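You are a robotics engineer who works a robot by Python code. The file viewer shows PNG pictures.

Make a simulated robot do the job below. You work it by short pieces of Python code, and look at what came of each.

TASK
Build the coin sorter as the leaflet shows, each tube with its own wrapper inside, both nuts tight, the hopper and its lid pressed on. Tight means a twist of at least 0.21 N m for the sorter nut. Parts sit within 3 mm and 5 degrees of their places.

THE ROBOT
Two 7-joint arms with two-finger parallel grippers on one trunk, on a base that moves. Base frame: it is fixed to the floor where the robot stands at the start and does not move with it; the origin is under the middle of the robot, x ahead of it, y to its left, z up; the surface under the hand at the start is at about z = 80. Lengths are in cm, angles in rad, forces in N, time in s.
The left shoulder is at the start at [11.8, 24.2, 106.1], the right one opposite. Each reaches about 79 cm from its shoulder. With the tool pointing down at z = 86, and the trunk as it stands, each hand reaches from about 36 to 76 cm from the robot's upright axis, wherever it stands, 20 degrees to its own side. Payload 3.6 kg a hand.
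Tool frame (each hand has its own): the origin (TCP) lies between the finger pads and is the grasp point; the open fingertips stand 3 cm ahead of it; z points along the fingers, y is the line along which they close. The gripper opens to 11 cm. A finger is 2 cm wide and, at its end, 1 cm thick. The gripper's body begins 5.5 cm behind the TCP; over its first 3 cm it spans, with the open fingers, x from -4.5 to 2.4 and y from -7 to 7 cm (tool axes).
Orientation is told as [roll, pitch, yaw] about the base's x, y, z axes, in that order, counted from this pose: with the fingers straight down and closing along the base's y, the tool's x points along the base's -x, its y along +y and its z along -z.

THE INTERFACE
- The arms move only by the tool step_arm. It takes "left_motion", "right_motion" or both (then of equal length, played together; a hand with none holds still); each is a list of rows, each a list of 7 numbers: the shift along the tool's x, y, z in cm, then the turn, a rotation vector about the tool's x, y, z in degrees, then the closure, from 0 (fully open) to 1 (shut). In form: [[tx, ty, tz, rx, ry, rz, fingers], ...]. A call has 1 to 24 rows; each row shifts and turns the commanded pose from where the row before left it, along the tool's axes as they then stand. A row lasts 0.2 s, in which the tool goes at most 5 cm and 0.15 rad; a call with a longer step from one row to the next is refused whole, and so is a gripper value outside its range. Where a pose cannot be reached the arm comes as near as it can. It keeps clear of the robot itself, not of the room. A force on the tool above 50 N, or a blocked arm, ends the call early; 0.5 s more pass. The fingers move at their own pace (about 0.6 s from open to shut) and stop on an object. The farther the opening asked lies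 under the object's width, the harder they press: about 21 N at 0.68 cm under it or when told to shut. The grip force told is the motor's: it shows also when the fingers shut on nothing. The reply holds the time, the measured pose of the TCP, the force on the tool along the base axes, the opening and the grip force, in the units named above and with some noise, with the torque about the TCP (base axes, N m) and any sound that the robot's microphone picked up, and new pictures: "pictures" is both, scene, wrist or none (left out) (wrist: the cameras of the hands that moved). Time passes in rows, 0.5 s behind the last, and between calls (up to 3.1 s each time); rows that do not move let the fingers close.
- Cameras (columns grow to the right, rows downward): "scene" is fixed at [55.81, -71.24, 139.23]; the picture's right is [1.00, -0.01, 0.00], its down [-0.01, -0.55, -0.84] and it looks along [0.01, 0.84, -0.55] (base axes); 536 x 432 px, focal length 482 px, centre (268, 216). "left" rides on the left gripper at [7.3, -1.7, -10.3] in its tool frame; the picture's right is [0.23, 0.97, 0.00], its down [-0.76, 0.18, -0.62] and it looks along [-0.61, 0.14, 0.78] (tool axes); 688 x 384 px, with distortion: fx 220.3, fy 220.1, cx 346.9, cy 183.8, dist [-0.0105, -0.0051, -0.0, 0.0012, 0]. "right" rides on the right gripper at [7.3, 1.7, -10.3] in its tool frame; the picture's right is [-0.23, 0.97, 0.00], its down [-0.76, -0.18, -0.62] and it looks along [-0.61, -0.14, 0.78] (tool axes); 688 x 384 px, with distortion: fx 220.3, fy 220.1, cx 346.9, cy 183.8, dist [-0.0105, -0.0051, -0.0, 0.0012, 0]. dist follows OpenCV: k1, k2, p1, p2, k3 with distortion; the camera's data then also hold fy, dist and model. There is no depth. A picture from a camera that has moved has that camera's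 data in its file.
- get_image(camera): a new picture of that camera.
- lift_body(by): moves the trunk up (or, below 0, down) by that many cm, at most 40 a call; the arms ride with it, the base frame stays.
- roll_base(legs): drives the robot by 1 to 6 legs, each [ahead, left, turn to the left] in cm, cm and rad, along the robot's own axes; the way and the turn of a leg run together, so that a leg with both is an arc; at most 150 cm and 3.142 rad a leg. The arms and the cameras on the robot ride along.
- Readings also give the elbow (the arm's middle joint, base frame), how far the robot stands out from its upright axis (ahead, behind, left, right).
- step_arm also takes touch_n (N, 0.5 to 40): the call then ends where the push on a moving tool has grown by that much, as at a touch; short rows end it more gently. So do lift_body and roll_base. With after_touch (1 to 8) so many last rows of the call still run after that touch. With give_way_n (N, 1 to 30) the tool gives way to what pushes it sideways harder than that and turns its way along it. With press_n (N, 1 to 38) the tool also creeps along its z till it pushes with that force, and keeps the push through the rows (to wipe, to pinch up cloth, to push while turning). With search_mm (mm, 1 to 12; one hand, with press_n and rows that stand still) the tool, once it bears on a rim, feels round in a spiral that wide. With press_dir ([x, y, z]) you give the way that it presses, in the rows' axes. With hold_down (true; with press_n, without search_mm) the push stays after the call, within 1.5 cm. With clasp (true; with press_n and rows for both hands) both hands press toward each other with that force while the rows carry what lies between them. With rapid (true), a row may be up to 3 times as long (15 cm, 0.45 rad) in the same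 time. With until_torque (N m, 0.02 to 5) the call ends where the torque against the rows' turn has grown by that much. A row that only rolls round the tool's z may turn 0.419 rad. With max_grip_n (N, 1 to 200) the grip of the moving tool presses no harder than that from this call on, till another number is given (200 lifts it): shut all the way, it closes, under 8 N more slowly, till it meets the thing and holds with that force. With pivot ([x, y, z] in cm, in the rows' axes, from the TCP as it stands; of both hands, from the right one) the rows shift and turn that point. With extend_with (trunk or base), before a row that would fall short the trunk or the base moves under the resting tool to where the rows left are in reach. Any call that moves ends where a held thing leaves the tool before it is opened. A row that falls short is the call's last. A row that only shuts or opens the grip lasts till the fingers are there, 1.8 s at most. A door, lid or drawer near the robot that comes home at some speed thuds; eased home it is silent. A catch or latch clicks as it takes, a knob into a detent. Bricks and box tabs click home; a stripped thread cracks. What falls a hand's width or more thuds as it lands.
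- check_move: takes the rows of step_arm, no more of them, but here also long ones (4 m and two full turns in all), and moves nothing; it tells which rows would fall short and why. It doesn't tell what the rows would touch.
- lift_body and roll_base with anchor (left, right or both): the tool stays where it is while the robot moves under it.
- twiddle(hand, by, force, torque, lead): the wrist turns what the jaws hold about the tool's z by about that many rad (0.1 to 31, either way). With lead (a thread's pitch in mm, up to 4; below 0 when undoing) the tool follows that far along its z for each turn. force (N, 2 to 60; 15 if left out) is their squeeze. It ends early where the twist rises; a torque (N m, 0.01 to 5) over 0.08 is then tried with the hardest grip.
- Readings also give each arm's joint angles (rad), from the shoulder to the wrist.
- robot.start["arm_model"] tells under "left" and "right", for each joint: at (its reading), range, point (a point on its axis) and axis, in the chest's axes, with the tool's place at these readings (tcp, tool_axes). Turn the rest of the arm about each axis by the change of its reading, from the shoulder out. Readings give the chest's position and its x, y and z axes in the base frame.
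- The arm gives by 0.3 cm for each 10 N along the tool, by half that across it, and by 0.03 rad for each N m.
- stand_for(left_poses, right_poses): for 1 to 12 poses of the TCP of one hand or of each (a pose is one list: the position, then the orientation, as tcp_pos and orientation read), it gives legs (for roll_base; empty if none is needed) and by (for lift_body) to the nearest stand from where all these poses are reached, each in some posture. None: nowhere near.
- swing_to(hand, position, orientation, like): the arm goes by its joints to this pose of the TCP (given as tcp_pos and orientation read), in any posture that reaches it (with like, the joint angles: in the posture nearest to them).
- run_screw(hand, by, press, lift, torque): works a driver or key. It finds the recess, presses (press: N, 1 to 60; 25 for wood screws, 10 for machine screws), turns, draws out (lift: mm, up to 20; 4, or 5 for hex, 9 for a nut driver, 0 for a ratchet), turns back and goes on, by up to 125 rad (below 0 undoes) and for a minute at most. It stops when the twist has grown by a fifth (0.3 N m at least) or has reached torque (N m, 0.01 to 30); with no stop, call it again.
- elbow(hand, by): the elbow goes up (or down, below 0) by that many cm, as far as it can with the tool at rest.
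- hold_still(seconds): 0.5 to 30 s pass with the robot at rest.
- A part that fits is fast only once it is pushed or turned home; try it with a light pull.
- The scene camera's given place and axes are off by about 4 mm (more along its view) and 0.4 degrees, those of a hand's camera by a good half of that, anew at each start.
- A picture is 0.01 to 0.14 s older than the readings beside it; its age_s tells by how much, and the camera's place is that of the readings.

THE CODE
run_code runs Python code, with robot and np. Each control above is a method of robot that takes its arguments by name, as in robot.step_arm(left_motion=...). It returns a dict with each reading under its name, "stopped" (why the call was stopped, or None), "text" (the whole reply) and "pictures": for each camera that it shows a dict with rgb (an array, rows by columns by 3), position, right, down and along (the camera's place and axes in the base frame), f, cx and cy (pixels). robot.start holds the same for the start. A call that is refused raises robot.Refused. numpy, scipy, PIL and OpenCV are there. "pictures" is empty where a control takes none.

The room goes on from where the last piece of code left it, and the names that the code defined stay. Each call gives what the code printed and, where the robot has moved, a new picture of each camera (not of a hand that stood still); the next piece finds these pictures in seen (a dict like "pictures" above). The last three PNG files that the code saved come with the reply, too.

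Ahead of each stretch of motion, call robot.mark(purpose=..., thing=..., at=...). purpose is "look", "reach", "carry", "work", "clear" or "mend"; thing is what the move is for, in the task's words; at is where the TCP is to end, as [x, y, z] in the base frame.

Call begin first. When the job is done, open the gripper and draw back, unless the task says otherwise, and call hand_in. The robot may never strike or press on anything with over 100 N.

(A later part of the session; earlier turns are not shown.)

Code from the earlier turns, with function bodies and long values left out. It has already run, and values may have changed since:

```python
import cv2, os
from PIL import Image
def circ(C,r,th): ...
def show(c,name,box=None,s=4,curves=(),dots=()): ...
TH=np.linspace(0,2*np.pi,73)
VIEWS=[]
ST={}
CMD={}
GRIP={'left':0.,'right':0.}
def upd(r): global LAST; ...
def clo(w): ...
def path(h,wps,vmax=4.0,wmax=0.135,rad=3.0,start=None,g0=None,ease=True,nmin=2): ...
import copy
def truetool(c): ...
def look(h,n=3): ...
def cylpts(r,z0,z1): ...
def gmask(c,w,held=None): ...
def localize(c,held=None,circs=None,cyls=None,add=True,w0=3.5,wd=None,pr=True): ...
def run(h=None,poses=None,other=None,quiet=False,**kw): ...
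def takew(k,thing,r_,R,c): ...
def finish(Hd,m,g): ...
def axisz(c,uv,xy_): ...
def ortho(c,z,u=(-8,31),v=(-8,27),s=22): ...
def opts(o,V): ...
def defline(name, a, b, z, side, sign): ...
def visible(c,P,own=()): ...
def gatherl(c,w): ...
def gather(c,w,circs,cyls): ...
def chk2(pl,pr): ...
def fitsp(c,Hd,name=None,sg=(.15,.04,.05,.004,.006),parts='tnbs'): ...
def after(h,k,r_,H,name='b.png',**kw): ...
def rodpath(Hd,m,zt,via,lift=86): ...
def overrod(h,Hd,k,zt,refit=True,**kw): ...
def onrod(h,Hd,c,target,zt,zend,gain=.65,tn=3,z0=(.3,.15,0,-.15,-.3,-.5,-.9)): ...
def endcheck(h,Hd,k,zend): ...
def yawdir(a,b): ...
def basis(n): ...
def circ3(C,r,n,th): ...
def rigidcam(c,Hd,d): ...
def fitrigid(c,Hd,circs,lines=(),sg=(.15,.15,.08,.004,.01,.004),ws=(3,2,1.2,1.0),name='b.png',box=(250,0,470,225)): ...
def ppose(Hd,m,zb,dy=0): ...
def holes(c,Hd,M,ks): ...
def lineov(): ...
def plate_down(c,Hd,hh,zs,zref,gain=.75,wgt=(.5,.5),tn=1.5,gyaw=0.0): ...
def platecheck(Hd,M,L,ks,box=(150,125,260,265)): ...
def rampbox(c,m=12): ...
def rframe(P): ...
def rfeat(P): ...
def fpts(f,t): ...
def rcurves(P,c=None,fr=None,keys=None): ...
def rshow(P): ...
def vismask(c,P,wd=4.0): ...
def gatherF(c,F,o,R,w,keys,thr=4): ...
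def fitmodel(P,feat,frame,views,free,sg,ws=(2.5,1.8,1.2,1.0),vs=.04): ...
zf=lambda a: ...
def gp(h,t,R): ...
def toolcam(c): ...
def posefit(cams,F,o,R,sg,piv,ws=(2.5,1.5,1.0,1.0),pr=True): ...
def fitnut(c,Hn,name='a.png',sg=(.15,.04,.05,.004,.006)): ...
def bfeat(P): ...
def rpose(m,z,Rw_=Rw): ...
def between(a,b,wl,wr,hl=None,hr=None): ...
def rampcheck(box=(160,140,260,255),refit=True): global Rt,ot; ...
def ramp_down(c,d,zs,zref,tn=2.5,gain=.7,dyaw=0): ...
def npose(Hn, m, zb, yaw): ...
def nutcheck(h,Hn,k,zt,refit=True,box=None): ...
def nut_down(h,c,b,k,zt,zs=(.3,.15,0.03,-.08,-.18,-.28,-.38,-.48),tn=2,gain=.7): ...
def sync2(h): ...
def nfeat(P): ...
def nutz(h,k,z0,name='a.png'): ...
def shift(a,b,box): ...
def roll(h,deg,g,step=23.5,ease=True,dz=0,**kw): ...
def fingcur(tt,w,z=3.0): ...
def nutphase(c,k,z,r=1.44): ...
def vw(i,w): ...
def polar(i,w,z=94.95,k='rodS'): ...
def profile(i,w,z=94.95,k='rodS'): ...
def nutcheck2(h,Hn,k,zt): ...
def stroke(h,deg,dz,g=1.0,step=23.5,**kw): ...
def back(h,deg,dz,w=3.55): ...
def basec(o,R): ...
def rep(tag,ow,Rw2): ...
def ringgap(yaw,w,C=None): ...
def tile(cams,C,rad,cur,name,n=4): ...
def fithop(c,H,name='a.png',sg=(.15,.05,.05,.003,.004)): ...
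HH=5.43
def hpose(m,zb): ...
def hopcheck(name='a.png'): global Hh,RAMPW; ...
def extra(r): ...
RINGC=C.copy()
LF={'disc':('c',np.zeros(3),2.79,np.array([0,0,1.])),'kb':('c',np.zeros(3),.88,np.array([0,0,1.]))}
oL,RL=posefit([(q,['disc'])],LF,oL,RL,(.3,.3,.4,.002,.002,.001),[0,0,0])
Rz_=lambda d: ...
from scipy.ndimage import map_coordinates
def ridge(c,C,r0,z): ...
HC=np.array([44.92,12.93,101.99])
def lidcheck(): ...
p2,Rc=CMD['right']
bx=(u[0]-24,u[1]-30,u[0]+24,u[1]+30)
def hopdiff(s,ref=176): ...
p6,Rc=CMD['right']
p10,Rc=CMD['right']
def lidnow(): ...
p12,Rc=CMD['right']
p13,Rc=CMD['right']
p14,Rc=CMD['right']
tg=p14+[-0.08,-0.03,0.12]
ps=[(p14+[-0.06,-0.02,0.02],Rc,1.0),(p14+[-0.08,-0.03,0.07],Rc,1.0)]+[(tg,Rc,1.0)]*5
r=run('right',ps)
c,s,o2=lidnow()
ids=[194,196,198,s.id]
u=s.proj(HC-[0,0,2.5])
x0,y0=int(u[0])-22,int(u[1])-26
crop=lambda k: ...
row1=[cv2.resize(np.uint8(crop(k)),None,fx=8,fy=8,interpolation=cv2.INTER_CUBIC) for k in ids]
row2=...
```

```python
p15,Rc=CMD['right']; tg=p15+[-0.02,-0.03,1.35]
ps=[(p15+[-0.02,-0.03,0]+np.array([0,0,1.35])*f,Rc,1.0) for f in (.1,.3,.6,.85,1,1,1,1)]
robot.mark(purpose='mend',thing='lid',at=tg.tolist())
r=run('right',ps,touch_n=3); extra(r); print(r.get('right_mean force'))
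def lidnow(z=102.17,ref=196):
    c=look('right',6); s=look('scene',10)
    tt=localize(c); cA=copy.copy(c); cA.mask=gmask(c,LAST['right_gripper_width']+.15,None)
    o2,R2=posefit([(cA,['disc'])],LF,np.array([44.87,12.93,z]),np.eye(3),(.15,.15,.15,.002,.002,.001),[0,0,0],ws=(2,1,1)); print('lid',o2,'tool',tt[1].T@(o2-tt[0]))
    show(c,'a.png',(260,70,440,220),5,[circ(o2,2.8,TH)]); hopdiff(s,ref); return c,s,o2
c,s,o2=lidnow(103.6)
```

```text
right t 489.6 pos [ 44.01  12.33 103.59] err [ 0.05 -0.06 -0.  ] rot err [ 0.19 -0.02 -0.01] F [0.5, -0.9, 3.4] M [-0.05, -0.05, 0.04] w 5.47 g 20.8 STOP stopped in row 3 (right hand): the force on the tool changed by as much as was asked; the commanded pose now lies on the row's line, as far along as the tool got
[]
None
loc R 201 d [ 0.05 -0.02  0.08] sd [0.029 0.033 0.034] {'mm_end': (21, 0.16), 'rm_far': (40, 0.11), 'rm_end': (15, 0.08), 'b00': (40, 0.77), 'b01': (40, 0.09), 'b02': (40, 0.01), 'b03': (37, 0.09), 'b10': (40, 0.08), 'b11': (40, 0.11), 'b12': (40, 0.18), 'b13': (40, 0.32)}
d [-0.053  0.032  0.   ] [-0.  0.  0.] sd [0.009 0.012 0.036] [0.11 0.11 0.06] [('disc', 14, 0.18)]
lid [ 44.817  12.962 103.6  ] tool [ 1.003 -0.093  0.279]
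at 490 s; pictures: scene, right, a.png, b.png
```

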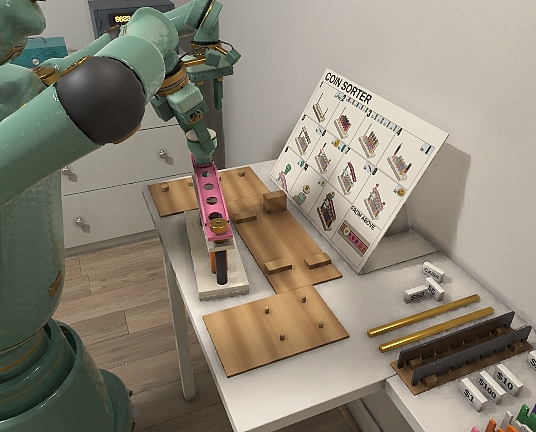

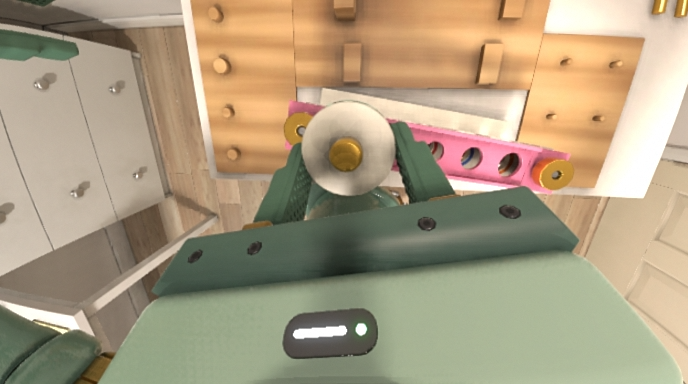

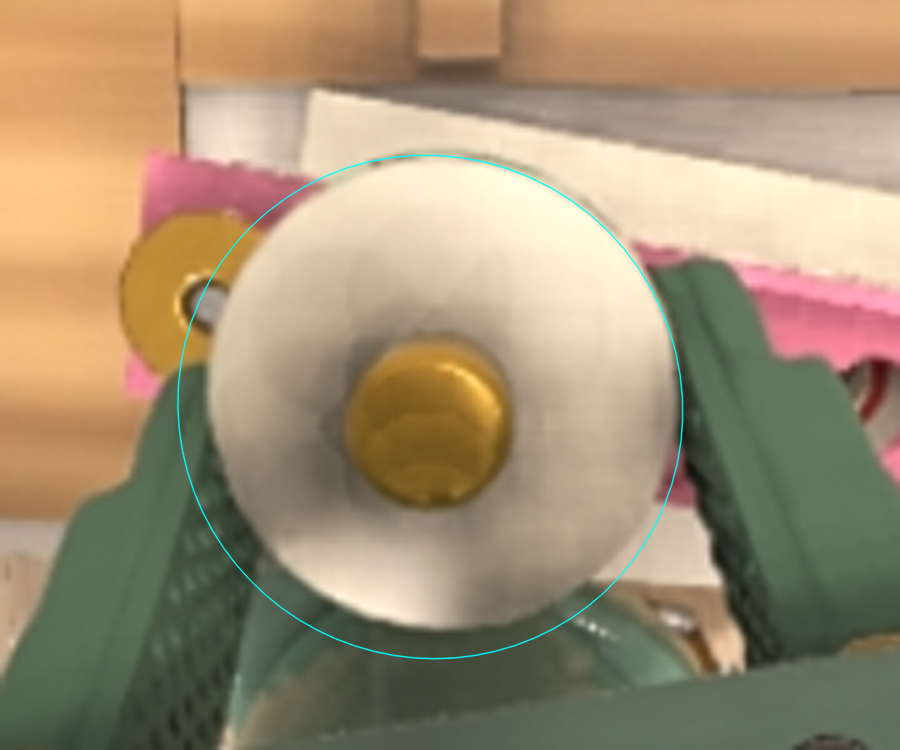

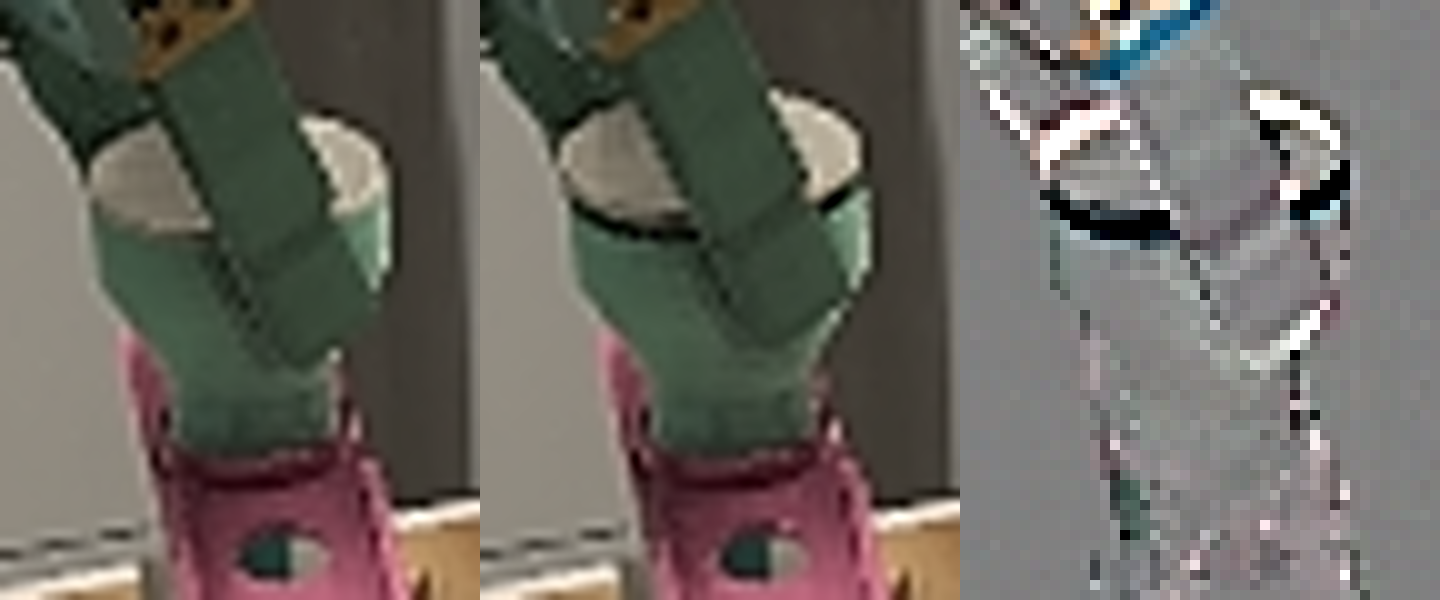

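```python
tt=truetool(c); cA=copy.copy(c); cA.mask=gmask(c,LAST['right_gripper_width']+.15,None)
o2,R2=posefit([(cA,['disc'])],LF,tt[0]+tt[1]@np.array([.61,-.036,1.21]),np.eye(3),(.15,.15,.15,.002,.002,.001),[0,0,0],ws=(2,1,1)); print('lid',o2,'tool',tt[1].T@(o2-tt[0]))
show(c,'a.png',(280,85,420,210),7,[circ(o2,2.8,TH),circ(o2,.88,TH),circ(o2+[0,0,1.37],.85,TH)])
u=s.proj(HC); bs2=(u[0]-21,u[1]-20,u[0]+23,u[1]+22)
Image.fromarray(np.hstack([show(s,None,bs2,17,[circ(o2,2.8,TH),(circ([44.87,12.935,101.99],2.8,TH),(255,0,255))]),show(s,None,bs2,17)])).save('b.png')
```

```text
d [ 0.022 -0.001  0.037] [-0. -0.  0.] sd [0.011 0.012 0.034] [0.11 0.11 0.06] [('disc', 29, 0.2)]
lid [ 44.844  12.897 102.627] tool [ 0.639 -0.022  1.182]
at 490 s; pictures: a.png, b.png
```

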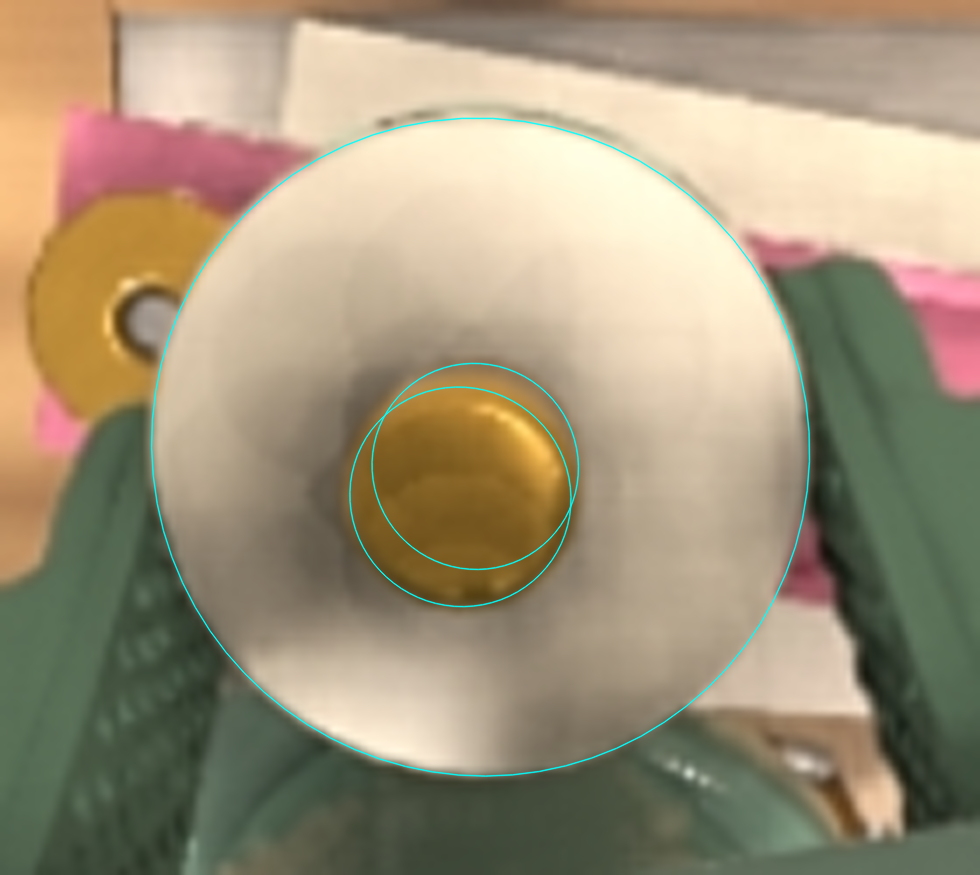

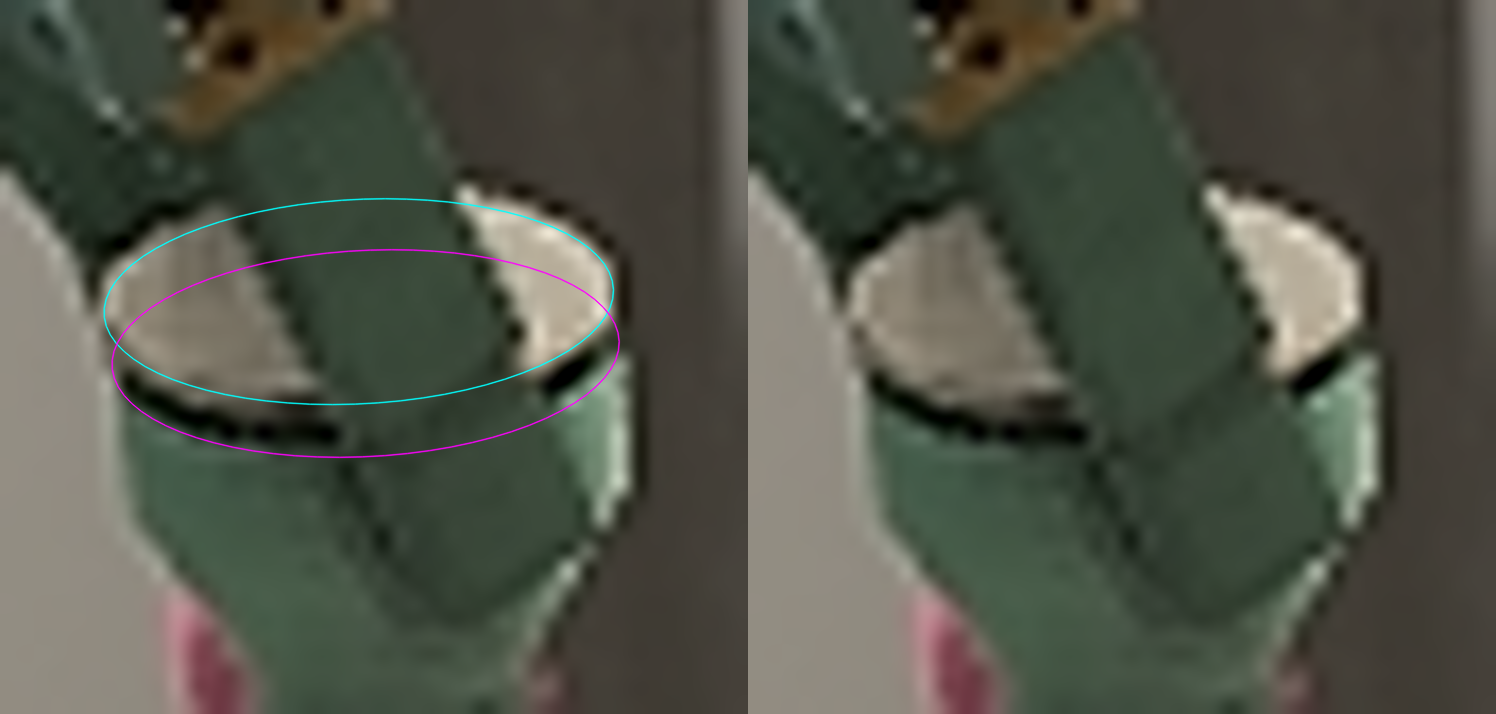

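```python
p16,Rc=CMD['right']; cor=np.array([0.01,0.02,0])
zs=[-.12,-.28,-.44,-.56,-.66,-.74,-.8]
ps=[(p16+cor+[0,0,z],Rc,1.0) for z in zs]; ps+=[ps[-1]]*4
robot.mark(purpose='mend',thing='lid',at=(p16+cor+[0,0,-.46]).tolist())
r=run('right',ps,touch_n=16); extra(r); print(r.get('right_mean force'))
c,s,o2=lidnow(102.17)
```

```text
right t 492.0 pos [ 44.03  12.31 103.15] err [ 0.06 -0.11  0.36] rot err [ 0.55 -0.44  0.15] F [1.3, -1.1, 12.7] M [0.01, -0.14, 0.0] w 5.48 g 20.3  
[]
[1.94, -1.06, 13.08]
loc R 203 d [0.04 0.08 0.05] sd [0.028 0.033 0.034] {'mm_end': (21, 0.22), 'rm_far': (40, 0.23), 'rm_end': (14, 0.1), 'b00': (40, 0.06), 'b01': (40, 0.1), 'b02': (40, 0.09), 'b03': (38, 0.15), 'b10': (40, 0.12), 'b11': (40, 0.14), 'b12': (40, 0.09), 'b13': (40, 0.25)}
d [-0.093 -0.068  0.075] [-0. -0.  0.] sd [0.011 0.012 0.036] [0.11 0.11 0.06] [('disc', 28, 0.24)]
lid [ 44.777  12.862 102.245] tool [ 0.63  -0.037  1.197]
at 492 s; pictures: scene, right, a.png, b.png
```

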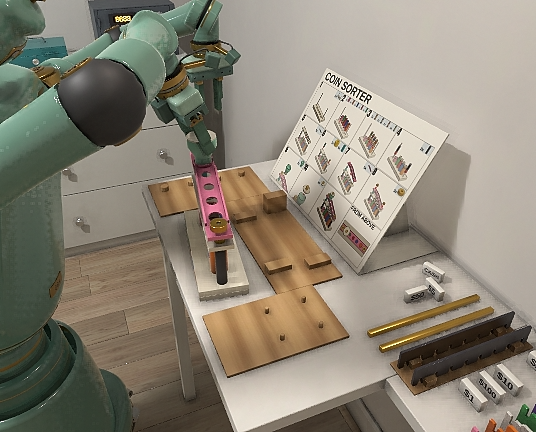

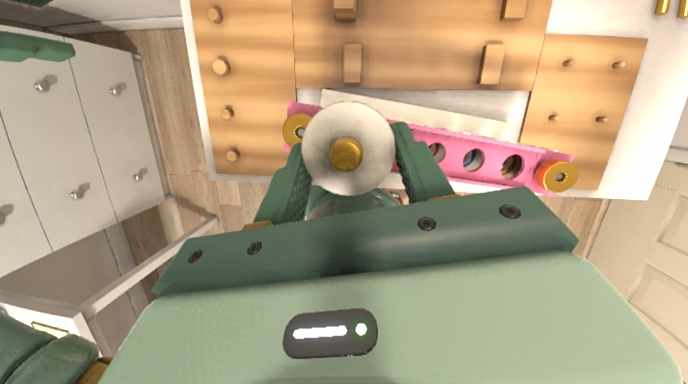

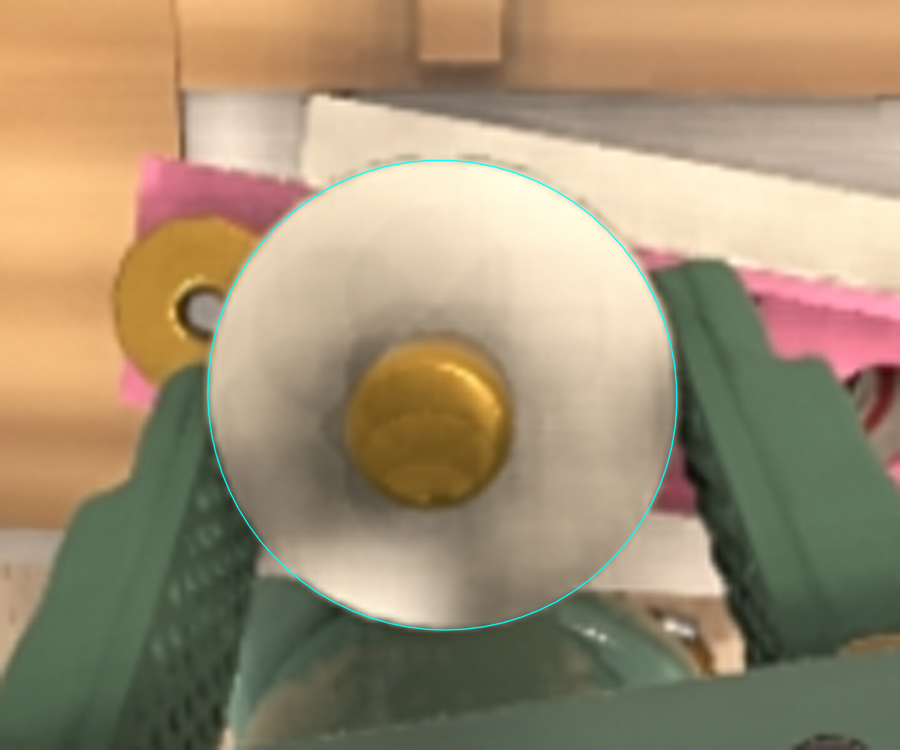

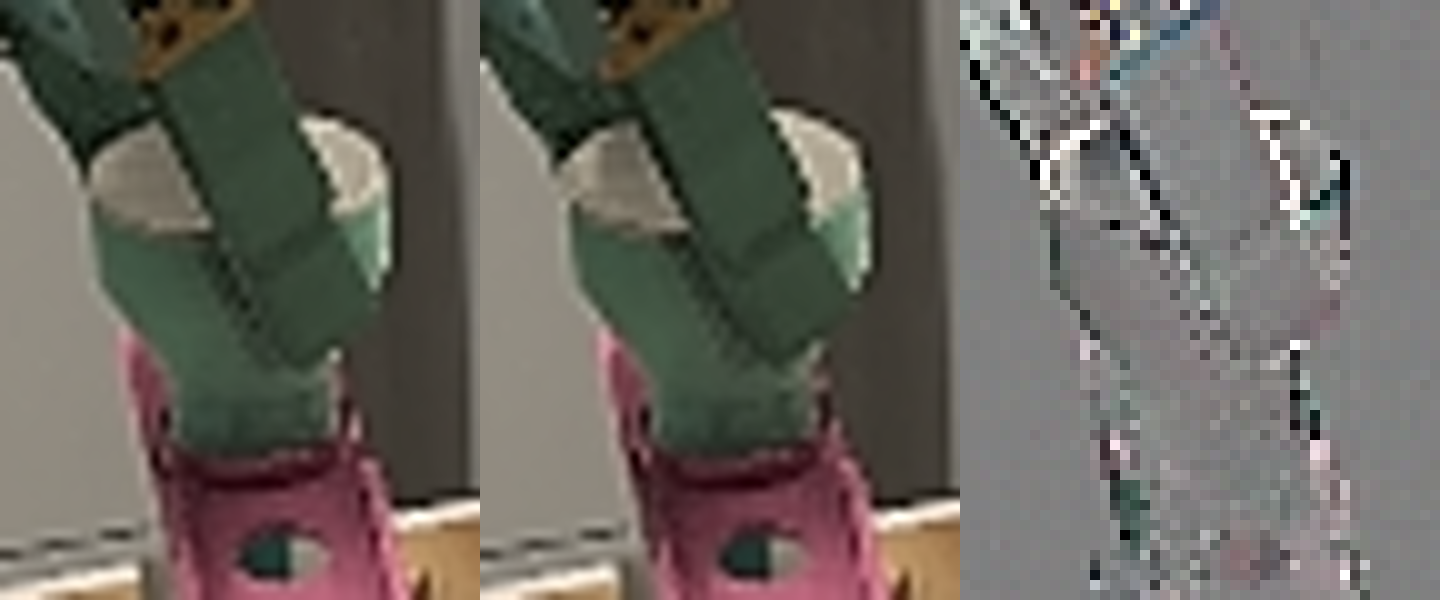

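```python
print(LAST['clock'],CMD['right'][0],ST['right'][0],GRIP,LAST['right_gripper_width'],LAST['right_mean force'])
print(p16,Rc)
print('knob-grip command with the lid just home:', p2+[0,0,.56], p6, p10+[0,0,.62])
```

```text
492.0 [ 43.973  12.417 102.789] [ 44.031  12.308 103.154] {'left': np.float64(0.6863636363636363), 'right': 1.0} 5.48 [1.94, -1.06, 13.08]
[ 43.963  12.397 103.589] [[ 0.766  0.573  0.293]
 [ 0.535 -0.82   0.204]
 [ 0.357  0.001 -0.934]]
knob-grip command with the lid just home: [ 44.159  12.469 106.017] [ 43.974  12.374 105.979] [ 44.084  12.454 106.039]
at 492 s; pictures: none, as the robot has not moved
```

```python
p17,Rc=CMD['right']; a=p17+[0,0,0.25]; g=clo(6.6); kn=np.array([44.06,12.44,106.15])
robot.mark(purpose='mend',thing='lid',at=kn.tolist())
r=run('right',[(a,Rc,1.0),(a,Rc,g)]); extra(r)
if LAST['right_gripper_width']>6.2:
    r=run('right',path('right',[(kn,Rc)],vmax=1.4)); extra(r)
c,s,o2=lidnow(102.17,176)
print(truetool(c)[0])
```

```text
right t 492.9 pos [ 43.98  12.46 102.81] err [ 0.01  0.04 -0.23] rot err [-0.1   0.19  0.09] F [-0.7, -0.2, 0.0] M [-0.01, -0.01, 0.0] w 6.55 g 0.0  
[]
right t 494.3 pos [ 44.05  12.3  105.76] err [-0.01 -0.14 -0.39] rot err [-0.04  0.15 -0.02] F [-0.3, 0.2, 0.1] M [0.04, -0.03, -0.02] w 6.55 g 0.1  
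[]
loc R 205 d [ 0.03 -0.02 -0.04] sd [0.032 0.035 0.036] {'mm_end': (26, 0.12), 'rm_far': (40, 0.15), 'rm_end': (38, 0.11), 'b00': (40, 0.08), 'b01': (40, 0.1), 'b02': (40, 0.13), 'b03': (40, 0.12), 'b10': (40, 0.15), 'b11': (40, 0.19), 'b12': (40, 0.19), 'b13': (40, 0.31)}
d [-0.026  0.011  0.059] [ 0. -0.  0.] sd [0.014 0.013 0.046] [0.11 0.11 0.06] [('disc', 40, 0.14)]
lid [ 44.844  12.941 102.229] tool [-0.341 -0.107  3.674]
[ 44.099  12.287 105.785]
at 494 s; pictures: scene, right, a.png, b.png
```

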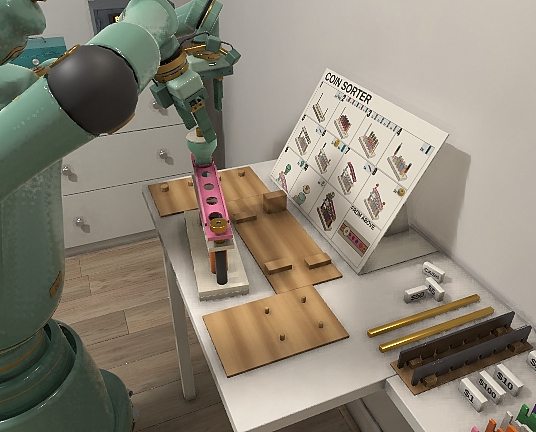

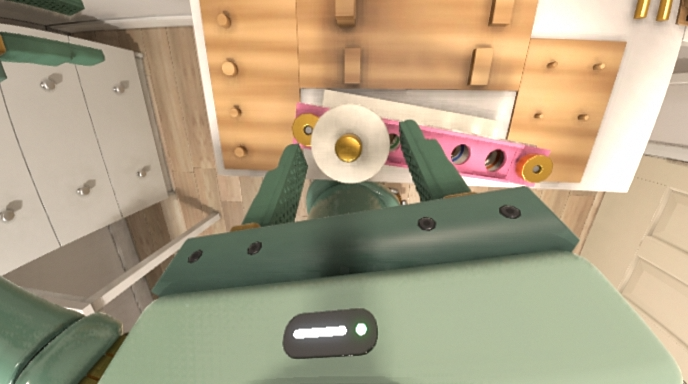

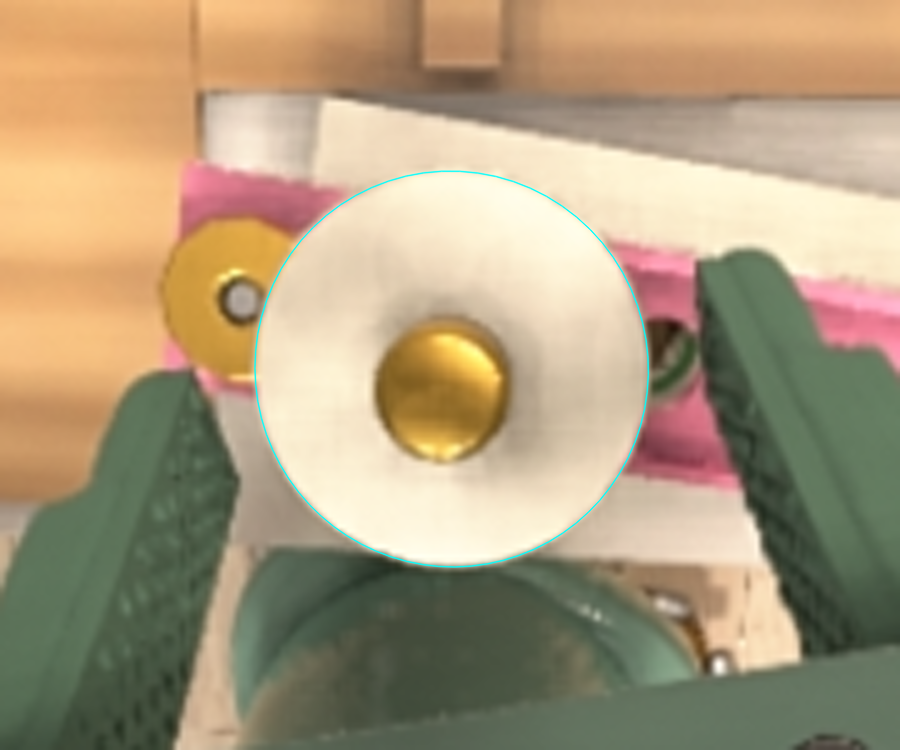

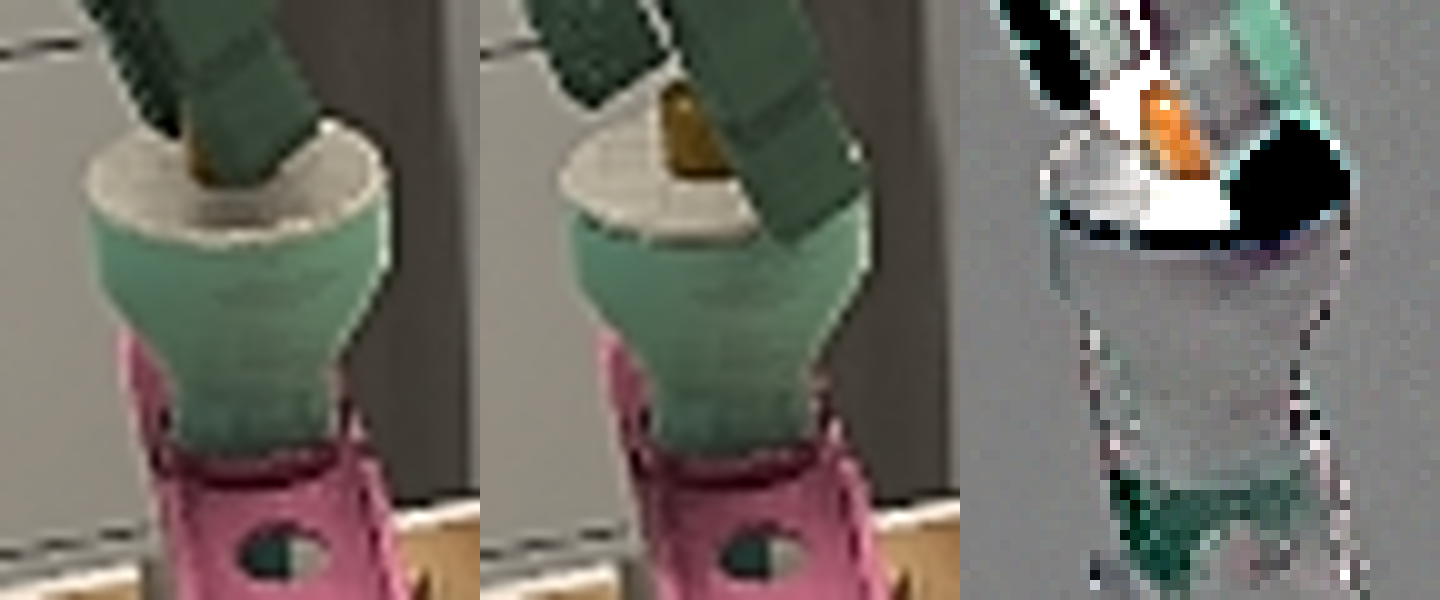

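```python
p18,Rc=CMD['right']; a=p18+np.array([-0.015,0.08,0.27])
robot.mark(purpose='mend',thing='lid',at=a.tolist())
r=run('right',[(a,Rc,GRIP['right']),(a,Rc,clo(3.0)),(a,Rc,1.0)]+[(a,Rc,1.0)]*3,max_grip_n=200); extra(r); print(r.get('right_mean force'))
F0=np.array(r['right_mean force'])
if np.linalg.norm(F0)<3 and 1.4<LAST['right_gripper_width']<1.9:
    zs=[-.12,-.24,-.36,-.46,-.54,-.6]
    ps=[(a+[0,0,z],Rc,1.0) for z in zs]; ps+=[ps[-1]]*4
    robot.mark(purpose='work',thing='lid',at=(a-[0,0,.1]).tolist())
    r=run('right',ps); extra(r); print(r.get('right_mean force'))
c,s,o2=lidnow(102.17,176)
```

```text
right t 496.0 pos [ 44.22  12.52 106.16] err [ 0.17 -0.   -0.26] rot err [-0.08  0.06 -0.09] F [0.3, -0.8, 0.7] M [0.01, -0.03, -0.01] w 1.66 g 21.2  
[]
[0.52, -0.8, 1.26]
right t 498.1 pos [ 44.04  12.5  106.  ] err [-0.01 -0.02  0.18] rot err [ 0.03 -0.41 -0.01] F [1.3, -0.9, 11.1] M [0.02, -0.15, -0.02] w 1.66 g 21.1  
['heard: snap, pop']
[2.21, -0.78, 11.02]
loc R 207 d [0.06 0.   0.04] sd [0.033 0.035 0.037] {'mm_end': (29, 0.09), 'rm_far': (40, 0.27), 'rm_end': (38, 0.23), 'b00': (40, 0.03), 'b01': (40, 0.13), 'b02': (40, 0.29), 'b03': (39, 0.12), 'b10': (40, 0.09), 'b11': (40, 0.2), 'b12': (40, 0.03), 'b13': (40, 0.27)}
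d [-0.09   0.065 -0.085] [ 0. -0. -0.] sd [0.014 0.016 0.057] [0.11 0.11 0.06] [('disc', 23, 0.16)]
lid [ 44.78   12.995 102.085] tool [-0.556 -0.035  3.937]
at 498 s; pictures: scene, right, a.png, b.png
```

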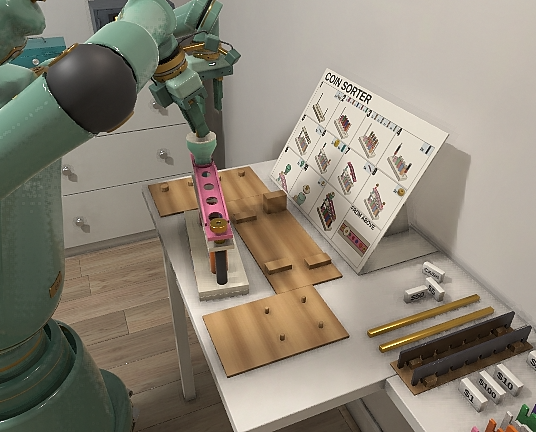

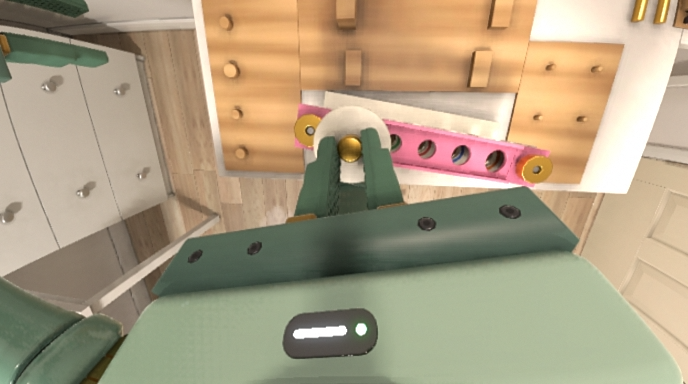

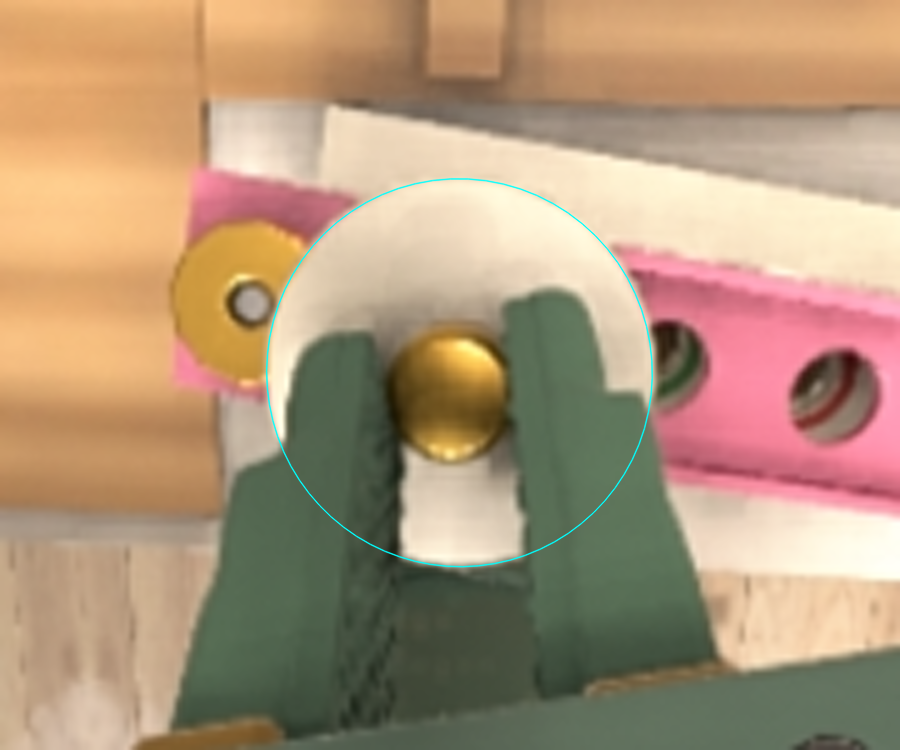

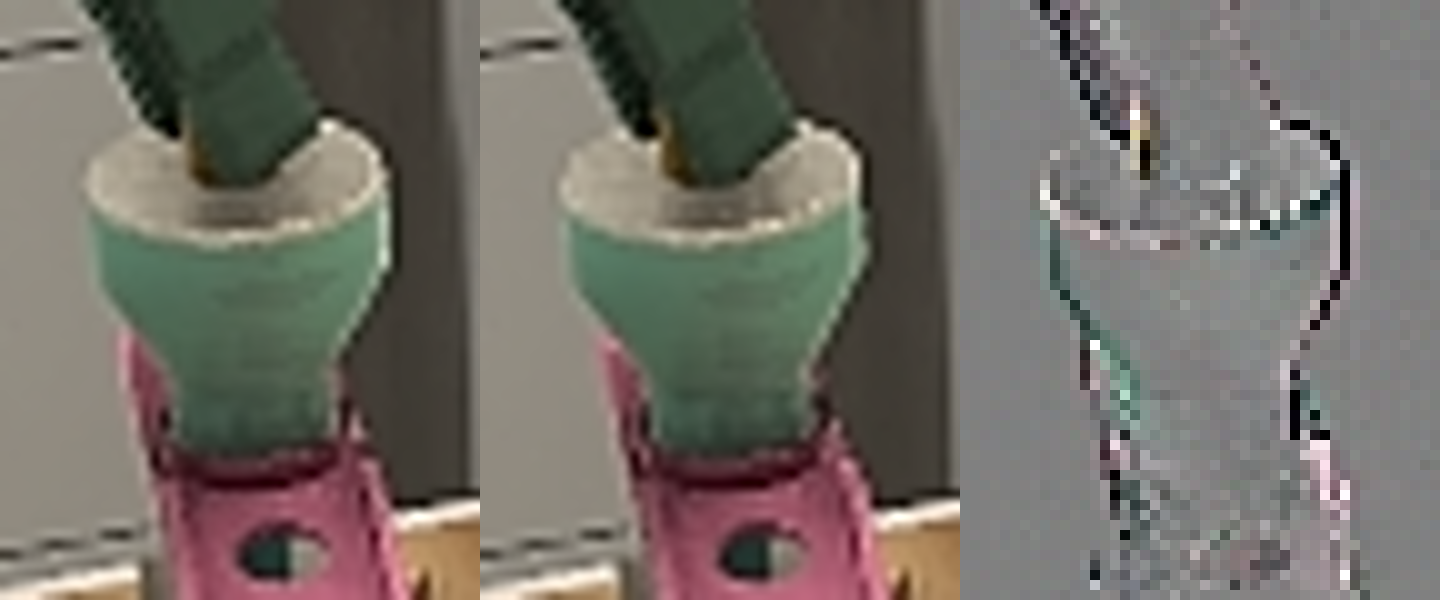

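```python
p19,Rc=CMD['right']; tg=p19+[0.03,-0.02,0.5+1.5]
ps=[(p19+np.array([0.03,-0.02,0])*min(1,z)+[0,0,z],Rc,1.0) for z in (.25,.45,.6,.8,1.15,1.55,1.85,2.0)]
robot.mark(purpose='mend',thing='hopper',at=tg.tolist())
r=run('right',ps); extra(r)
oL=np.array([-.53,-.035,3.93]); lidpts=oL+cylpts(2.8,-.65,0)@RL.T
c,s,o1,R1=lidcheck()
up=R1[:,2]; top=o1-.18*up; b=top-HH*up
cur=[circ(o1,2.8,TH),circ(b,1.6,TH),(circ([RINGC[0],RINGC[1],97.16],1.95,TH),(255,255,0)),(circ([RINGC[0],RINGC[1],97.16],1.8,TH),(255,255,0))]
Image.fromarray(np.hstack([show(s,None,bx,14,cur),show(s,None,bx,14)])).save('b.png'); print('foot',b,b-RINGC)
```

```text
right t 499.9 pos [ 44.    12.56 107.5 ] err [-0.08  0.06 -0.32] rot err [-0.1   0.01 -0.03] F [-0.8, -1.0, -0.9] M [-0.03, 0.02, -0.02] w 1.66 g 21.2  
[]
loc R 209 d [0.09 0.08 0.03] sd [0.035 0.037 0.039] {'mm_end': (31, 0.12), 'rm_far': (40, 0.11), 'rm_end': (40, 0.23), 'b00': (40, 0.09), 'b01': (40, 0.14), 'b02': (40, 0.03), 'b03': (38, 0.08), 'b10': (40, 0.22), 'b11': (40, 0.22), 'b12': (40, 0.13), 'b13': (40, 0.32)}
seen-cmd [-0.124 -0.058 -0.327] [-0.105  0.03  -0.051]
d [-0.02   0.004 -0.016] [ 0.   -0.01 -0.  ] sd [0.011 0.016 0.041] [0.11 0.11 0.06] [('disc', 22, 0.22)]
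lid [ 44.656  12.977 103.616] lid-rim [-0.264  0.047  1.626] tilt [0.026 0.104] tool [-0.553 -0.043  3.938]
d [ 0.004 -0.036 -0.004] [ 0.03 -0.02 -0.09] sd [0.014 0.012 0.028] [0.17 0.11 0.09] [('h1', 39, 0.35), ('h2', 39, 0.23), ('h3', 18, 0.08), ('rail_on', 22, 0.27), ('rail_of', 26, 0.27), ('rail_in', 25, 0.17), ('rail_if', 30, 0.21)]
ramp shift [-0.007  0.061  0.004]
foot [44.653 12.967 98.006] [-0.241 -0.031  1.603]
at 500 s; pictures: scene, right, a.png, b.png
```

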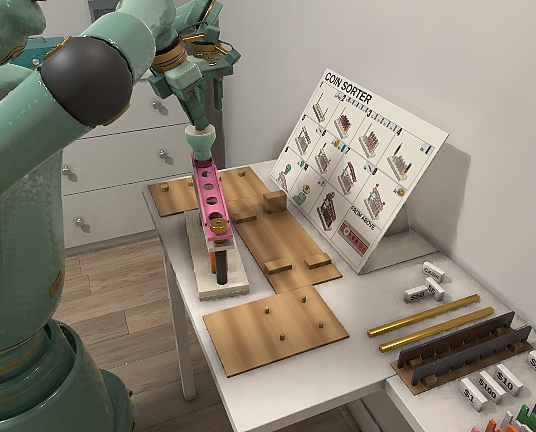

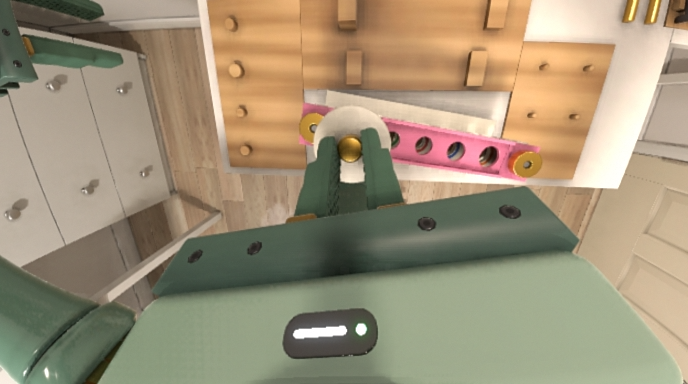

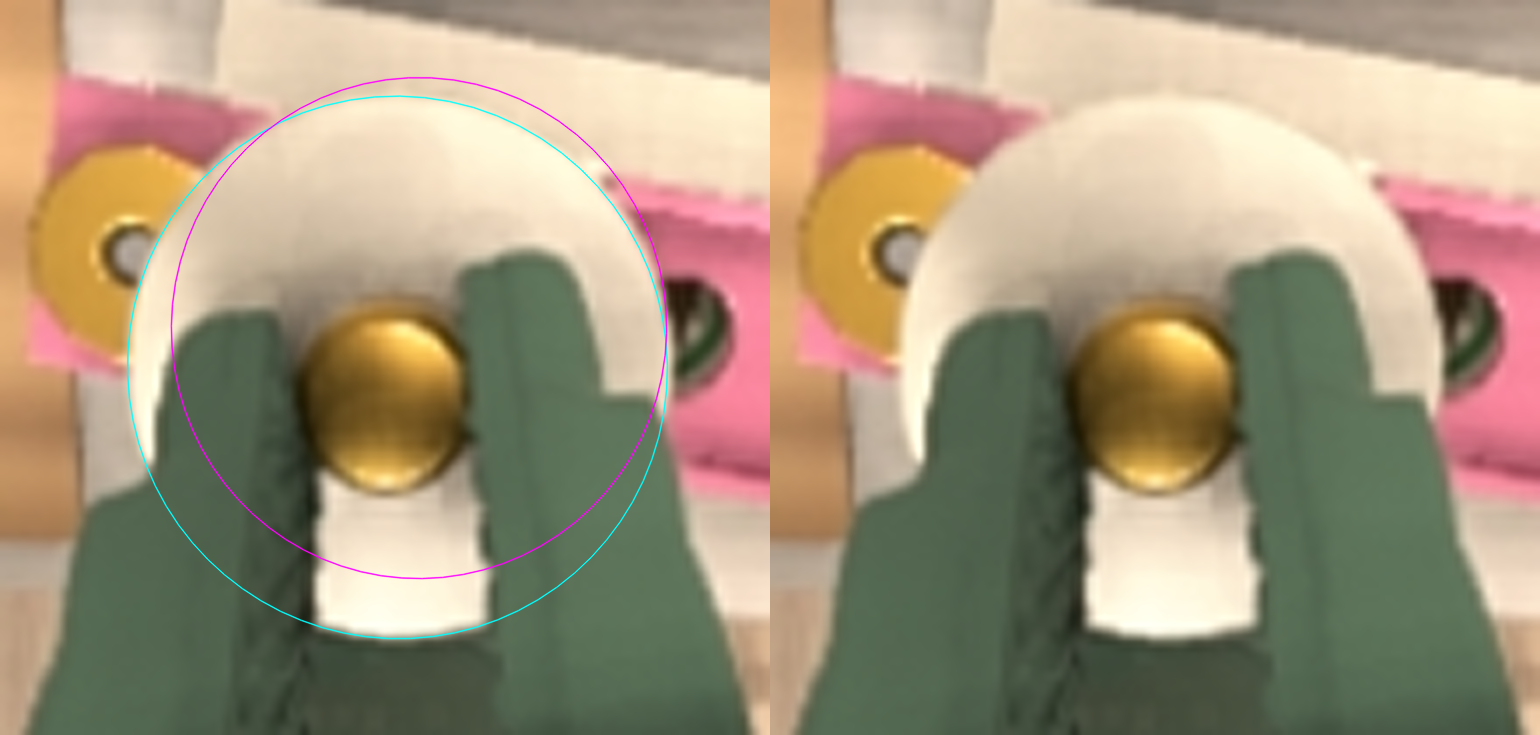

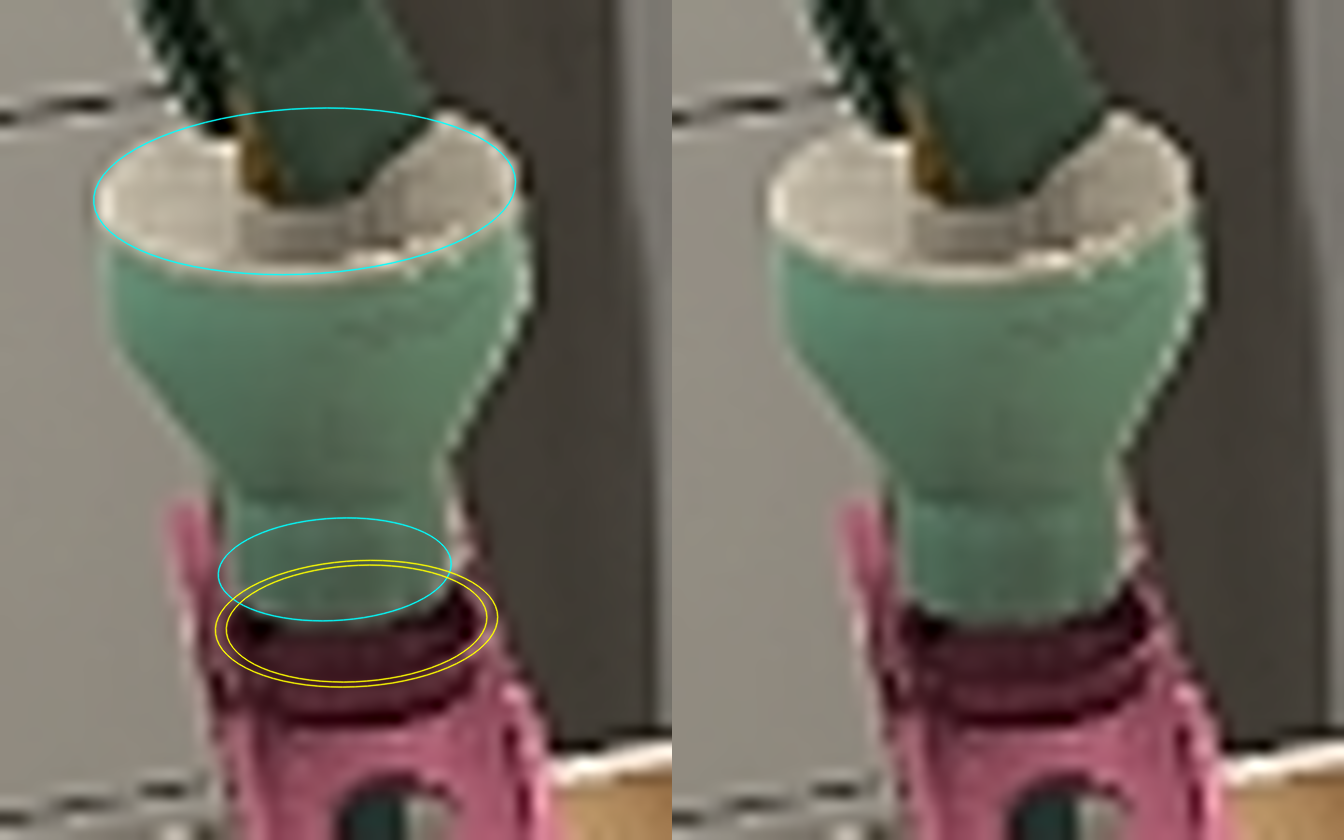

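```python
def prof(v,zlid,dz,x0=44.85):
    xs=np.linspace(-4,4,401); out=[]
    for d in dz:
        P=np.c_[x0+xs,12.94+0*xs,zlid-d+0*xs]; uv=v.proj(P); im=v.rgb.astype(float); gch=im[...,1]-im[...,0]
        out.append(map_coordinates(gch,[uv[:,1],uv[:,0]],order=1))
    return xs+x0,np.mean(out,0)
def mid(v,zlid,dz):
    x,g=prof(v,zlid,dz); pk=np.median(g[170:230]); res=[]
    lo=np.min(g[:200]); hi=np.min(g[200:])
    i=200
    while g[i]>(pk+max(lo,-10))/2: i-=1
    j=200
    while g[j]>(pk+max(hi,-10))/2: j+=1
    return round((x[i]+x[j])/2,3),round((x[j]-x[i])/2,3)
for k,z in ((176,102.18),(182,102.17),(190,102.16),(206,102.17),(180,103.73),(188,103.2),(s.id,103.62)):
    print(k,'neck',mid(VIEWS[k],z,[4.7,4.9,5.1,5.3]),'cone',mid(VIEWS[k],z,[2.8,3.0,3.2,3.4]),'top',mid(VIEWS[k],z,[1.2,1.4,1.6]))
```

```text
176 neck (np.float64(44.85), np.float64(1.46)) cone (np.float64(44.94), np.float64(2.11)) top (np.float64(44.86), np.float64(3.03))
182 neck (np.float64(44.79), np.float64(1.46)) cone (np.float64(44.91), np.float64(2.1)) top (np.float64(44.83), np.float64(3.06))
190 neck (np.float64(44.81), np.float64(1.46)) cone (np.float64(44.93), np.float64(2.1)) top (np.float64(44.84), np.float64(3.07))
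206 neck (np.float64(44.8), np.float64(1.45)) cone (np.float64(44.93), np.float64(2.1)) top (np.float64(44.83), np.float64(3.0))
180 neck (np.float64(44.85), np.float64(1.54)) cone (np.float64(44.8), np.float64(2.21)) top (np.float64(44.87), np.float64(2.98))
188 neck (np.float64(44.8), np.float64(1.47)) cone (np.float64(44.69), np.float64(2.2)) top (np.float64(44.75), np.float64(2.94))
210 neck (np.float64(44.71), np.float64(1.48)) cone (np.float64(44.62), np.float64(2.23)) top (np.float64(44.68), np.float64(3.01))
at 500 s; pictures: none, as the robot has not moved
```

```python
p20,Rc=CMD['right']; cor=np.array([0.16,-0.02,0])
zs=[-.15,-.4,-.7,-1.0,-1.2,-1.35,-1.45,-1.53,-1.6]
ps=[(p20+cor*min(1,(i+1)/2)+[0,0,z],Rc,1.0) for i,z in enumerate(zs)]
robot.mark(purpose='mend',thing='hopper',at=(p20+cor+[0,0,-1.45]).tolist())
r=run('right',ps,touch_n=3); extra(r)
if ST['right'][0][2]<106.2:
    a=CMD['right'][0]+[0,0,.04]; g=clo(7.0); b_=a+[0.03,0.03,-2.85]
    robot.mark(purpose='mend',thing='hopper',at=b_.tolist())
    r=run('right',[(a,Rc,g)]); extra(r)
    if LAST['right_gripper_width']>6.6:
        r=run('right',path('right',[(b_,Rc)],vmax=1.0),touch_n=3); extra(r)
c,s,o2=lidnow(102.17,176); print('neck',mid(s,102.17,[4.7,4.9,5.1,5.3]))
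```

```text
right t 501.9 pos [ 44.16  12.46 106.06] err [-0.08 -0.02 -0.16] rot err [-0.05 -0.02 -0.09] F [-0.6, -0.1, 1.9] M [-0.02, 0.01, 0.02] w 1.66 g 21.0  
[]
right t 502.8 pos [ 44.19  12.42 106.01] err [-0.04 -0.06 -0.25] rot err [-0.14  0.05 -0.11] F [0.0, 0.2, 1.0] M [0.03, -0.05, -0.02] w 6.99 g 0.2  
[]
right t 504.6 pos [ 44.24  12.49 103.11] err [-0.02 -0.02 -0.3 ] rot err [-0.19  0.15  0.  ] F [-0.4, -0.3, -0.4] M [0.01, 0.01, 0.02] w 6.99 g 0.0  
[]
loc R 211 d [0.09 0.03 0.02] sd [0.028 0.032 0.033] {'mm_end': (21, 0.21), 'rm_far': (40, 0.11), 'rm_end': (15, 0.17), 'b00': (40, 0.04), 'b01': (40, 0.1), 'b02': (40, 0.03), 'b03': (38, 0.1), 'b10': (40, 0.15), 'b11': (40, 0.09), 'b12': (40, 0.17), 'b13': (40, 0.1)}
d [ 0.023 -0.006  0.098] [ 0.   -0.01  0.  ] sd [0.013 0.012 0.037] [0.11 0.11 0.06] [('disc', 36, 0.25)]
lid [ 44.893  12.924 102.268] tool [ 0.488 -0.054  1.07 ]
neck (np.float64(44.84), np.float64(1.47))
at 505 s; pictures: scene, right, a.png, b.png
```

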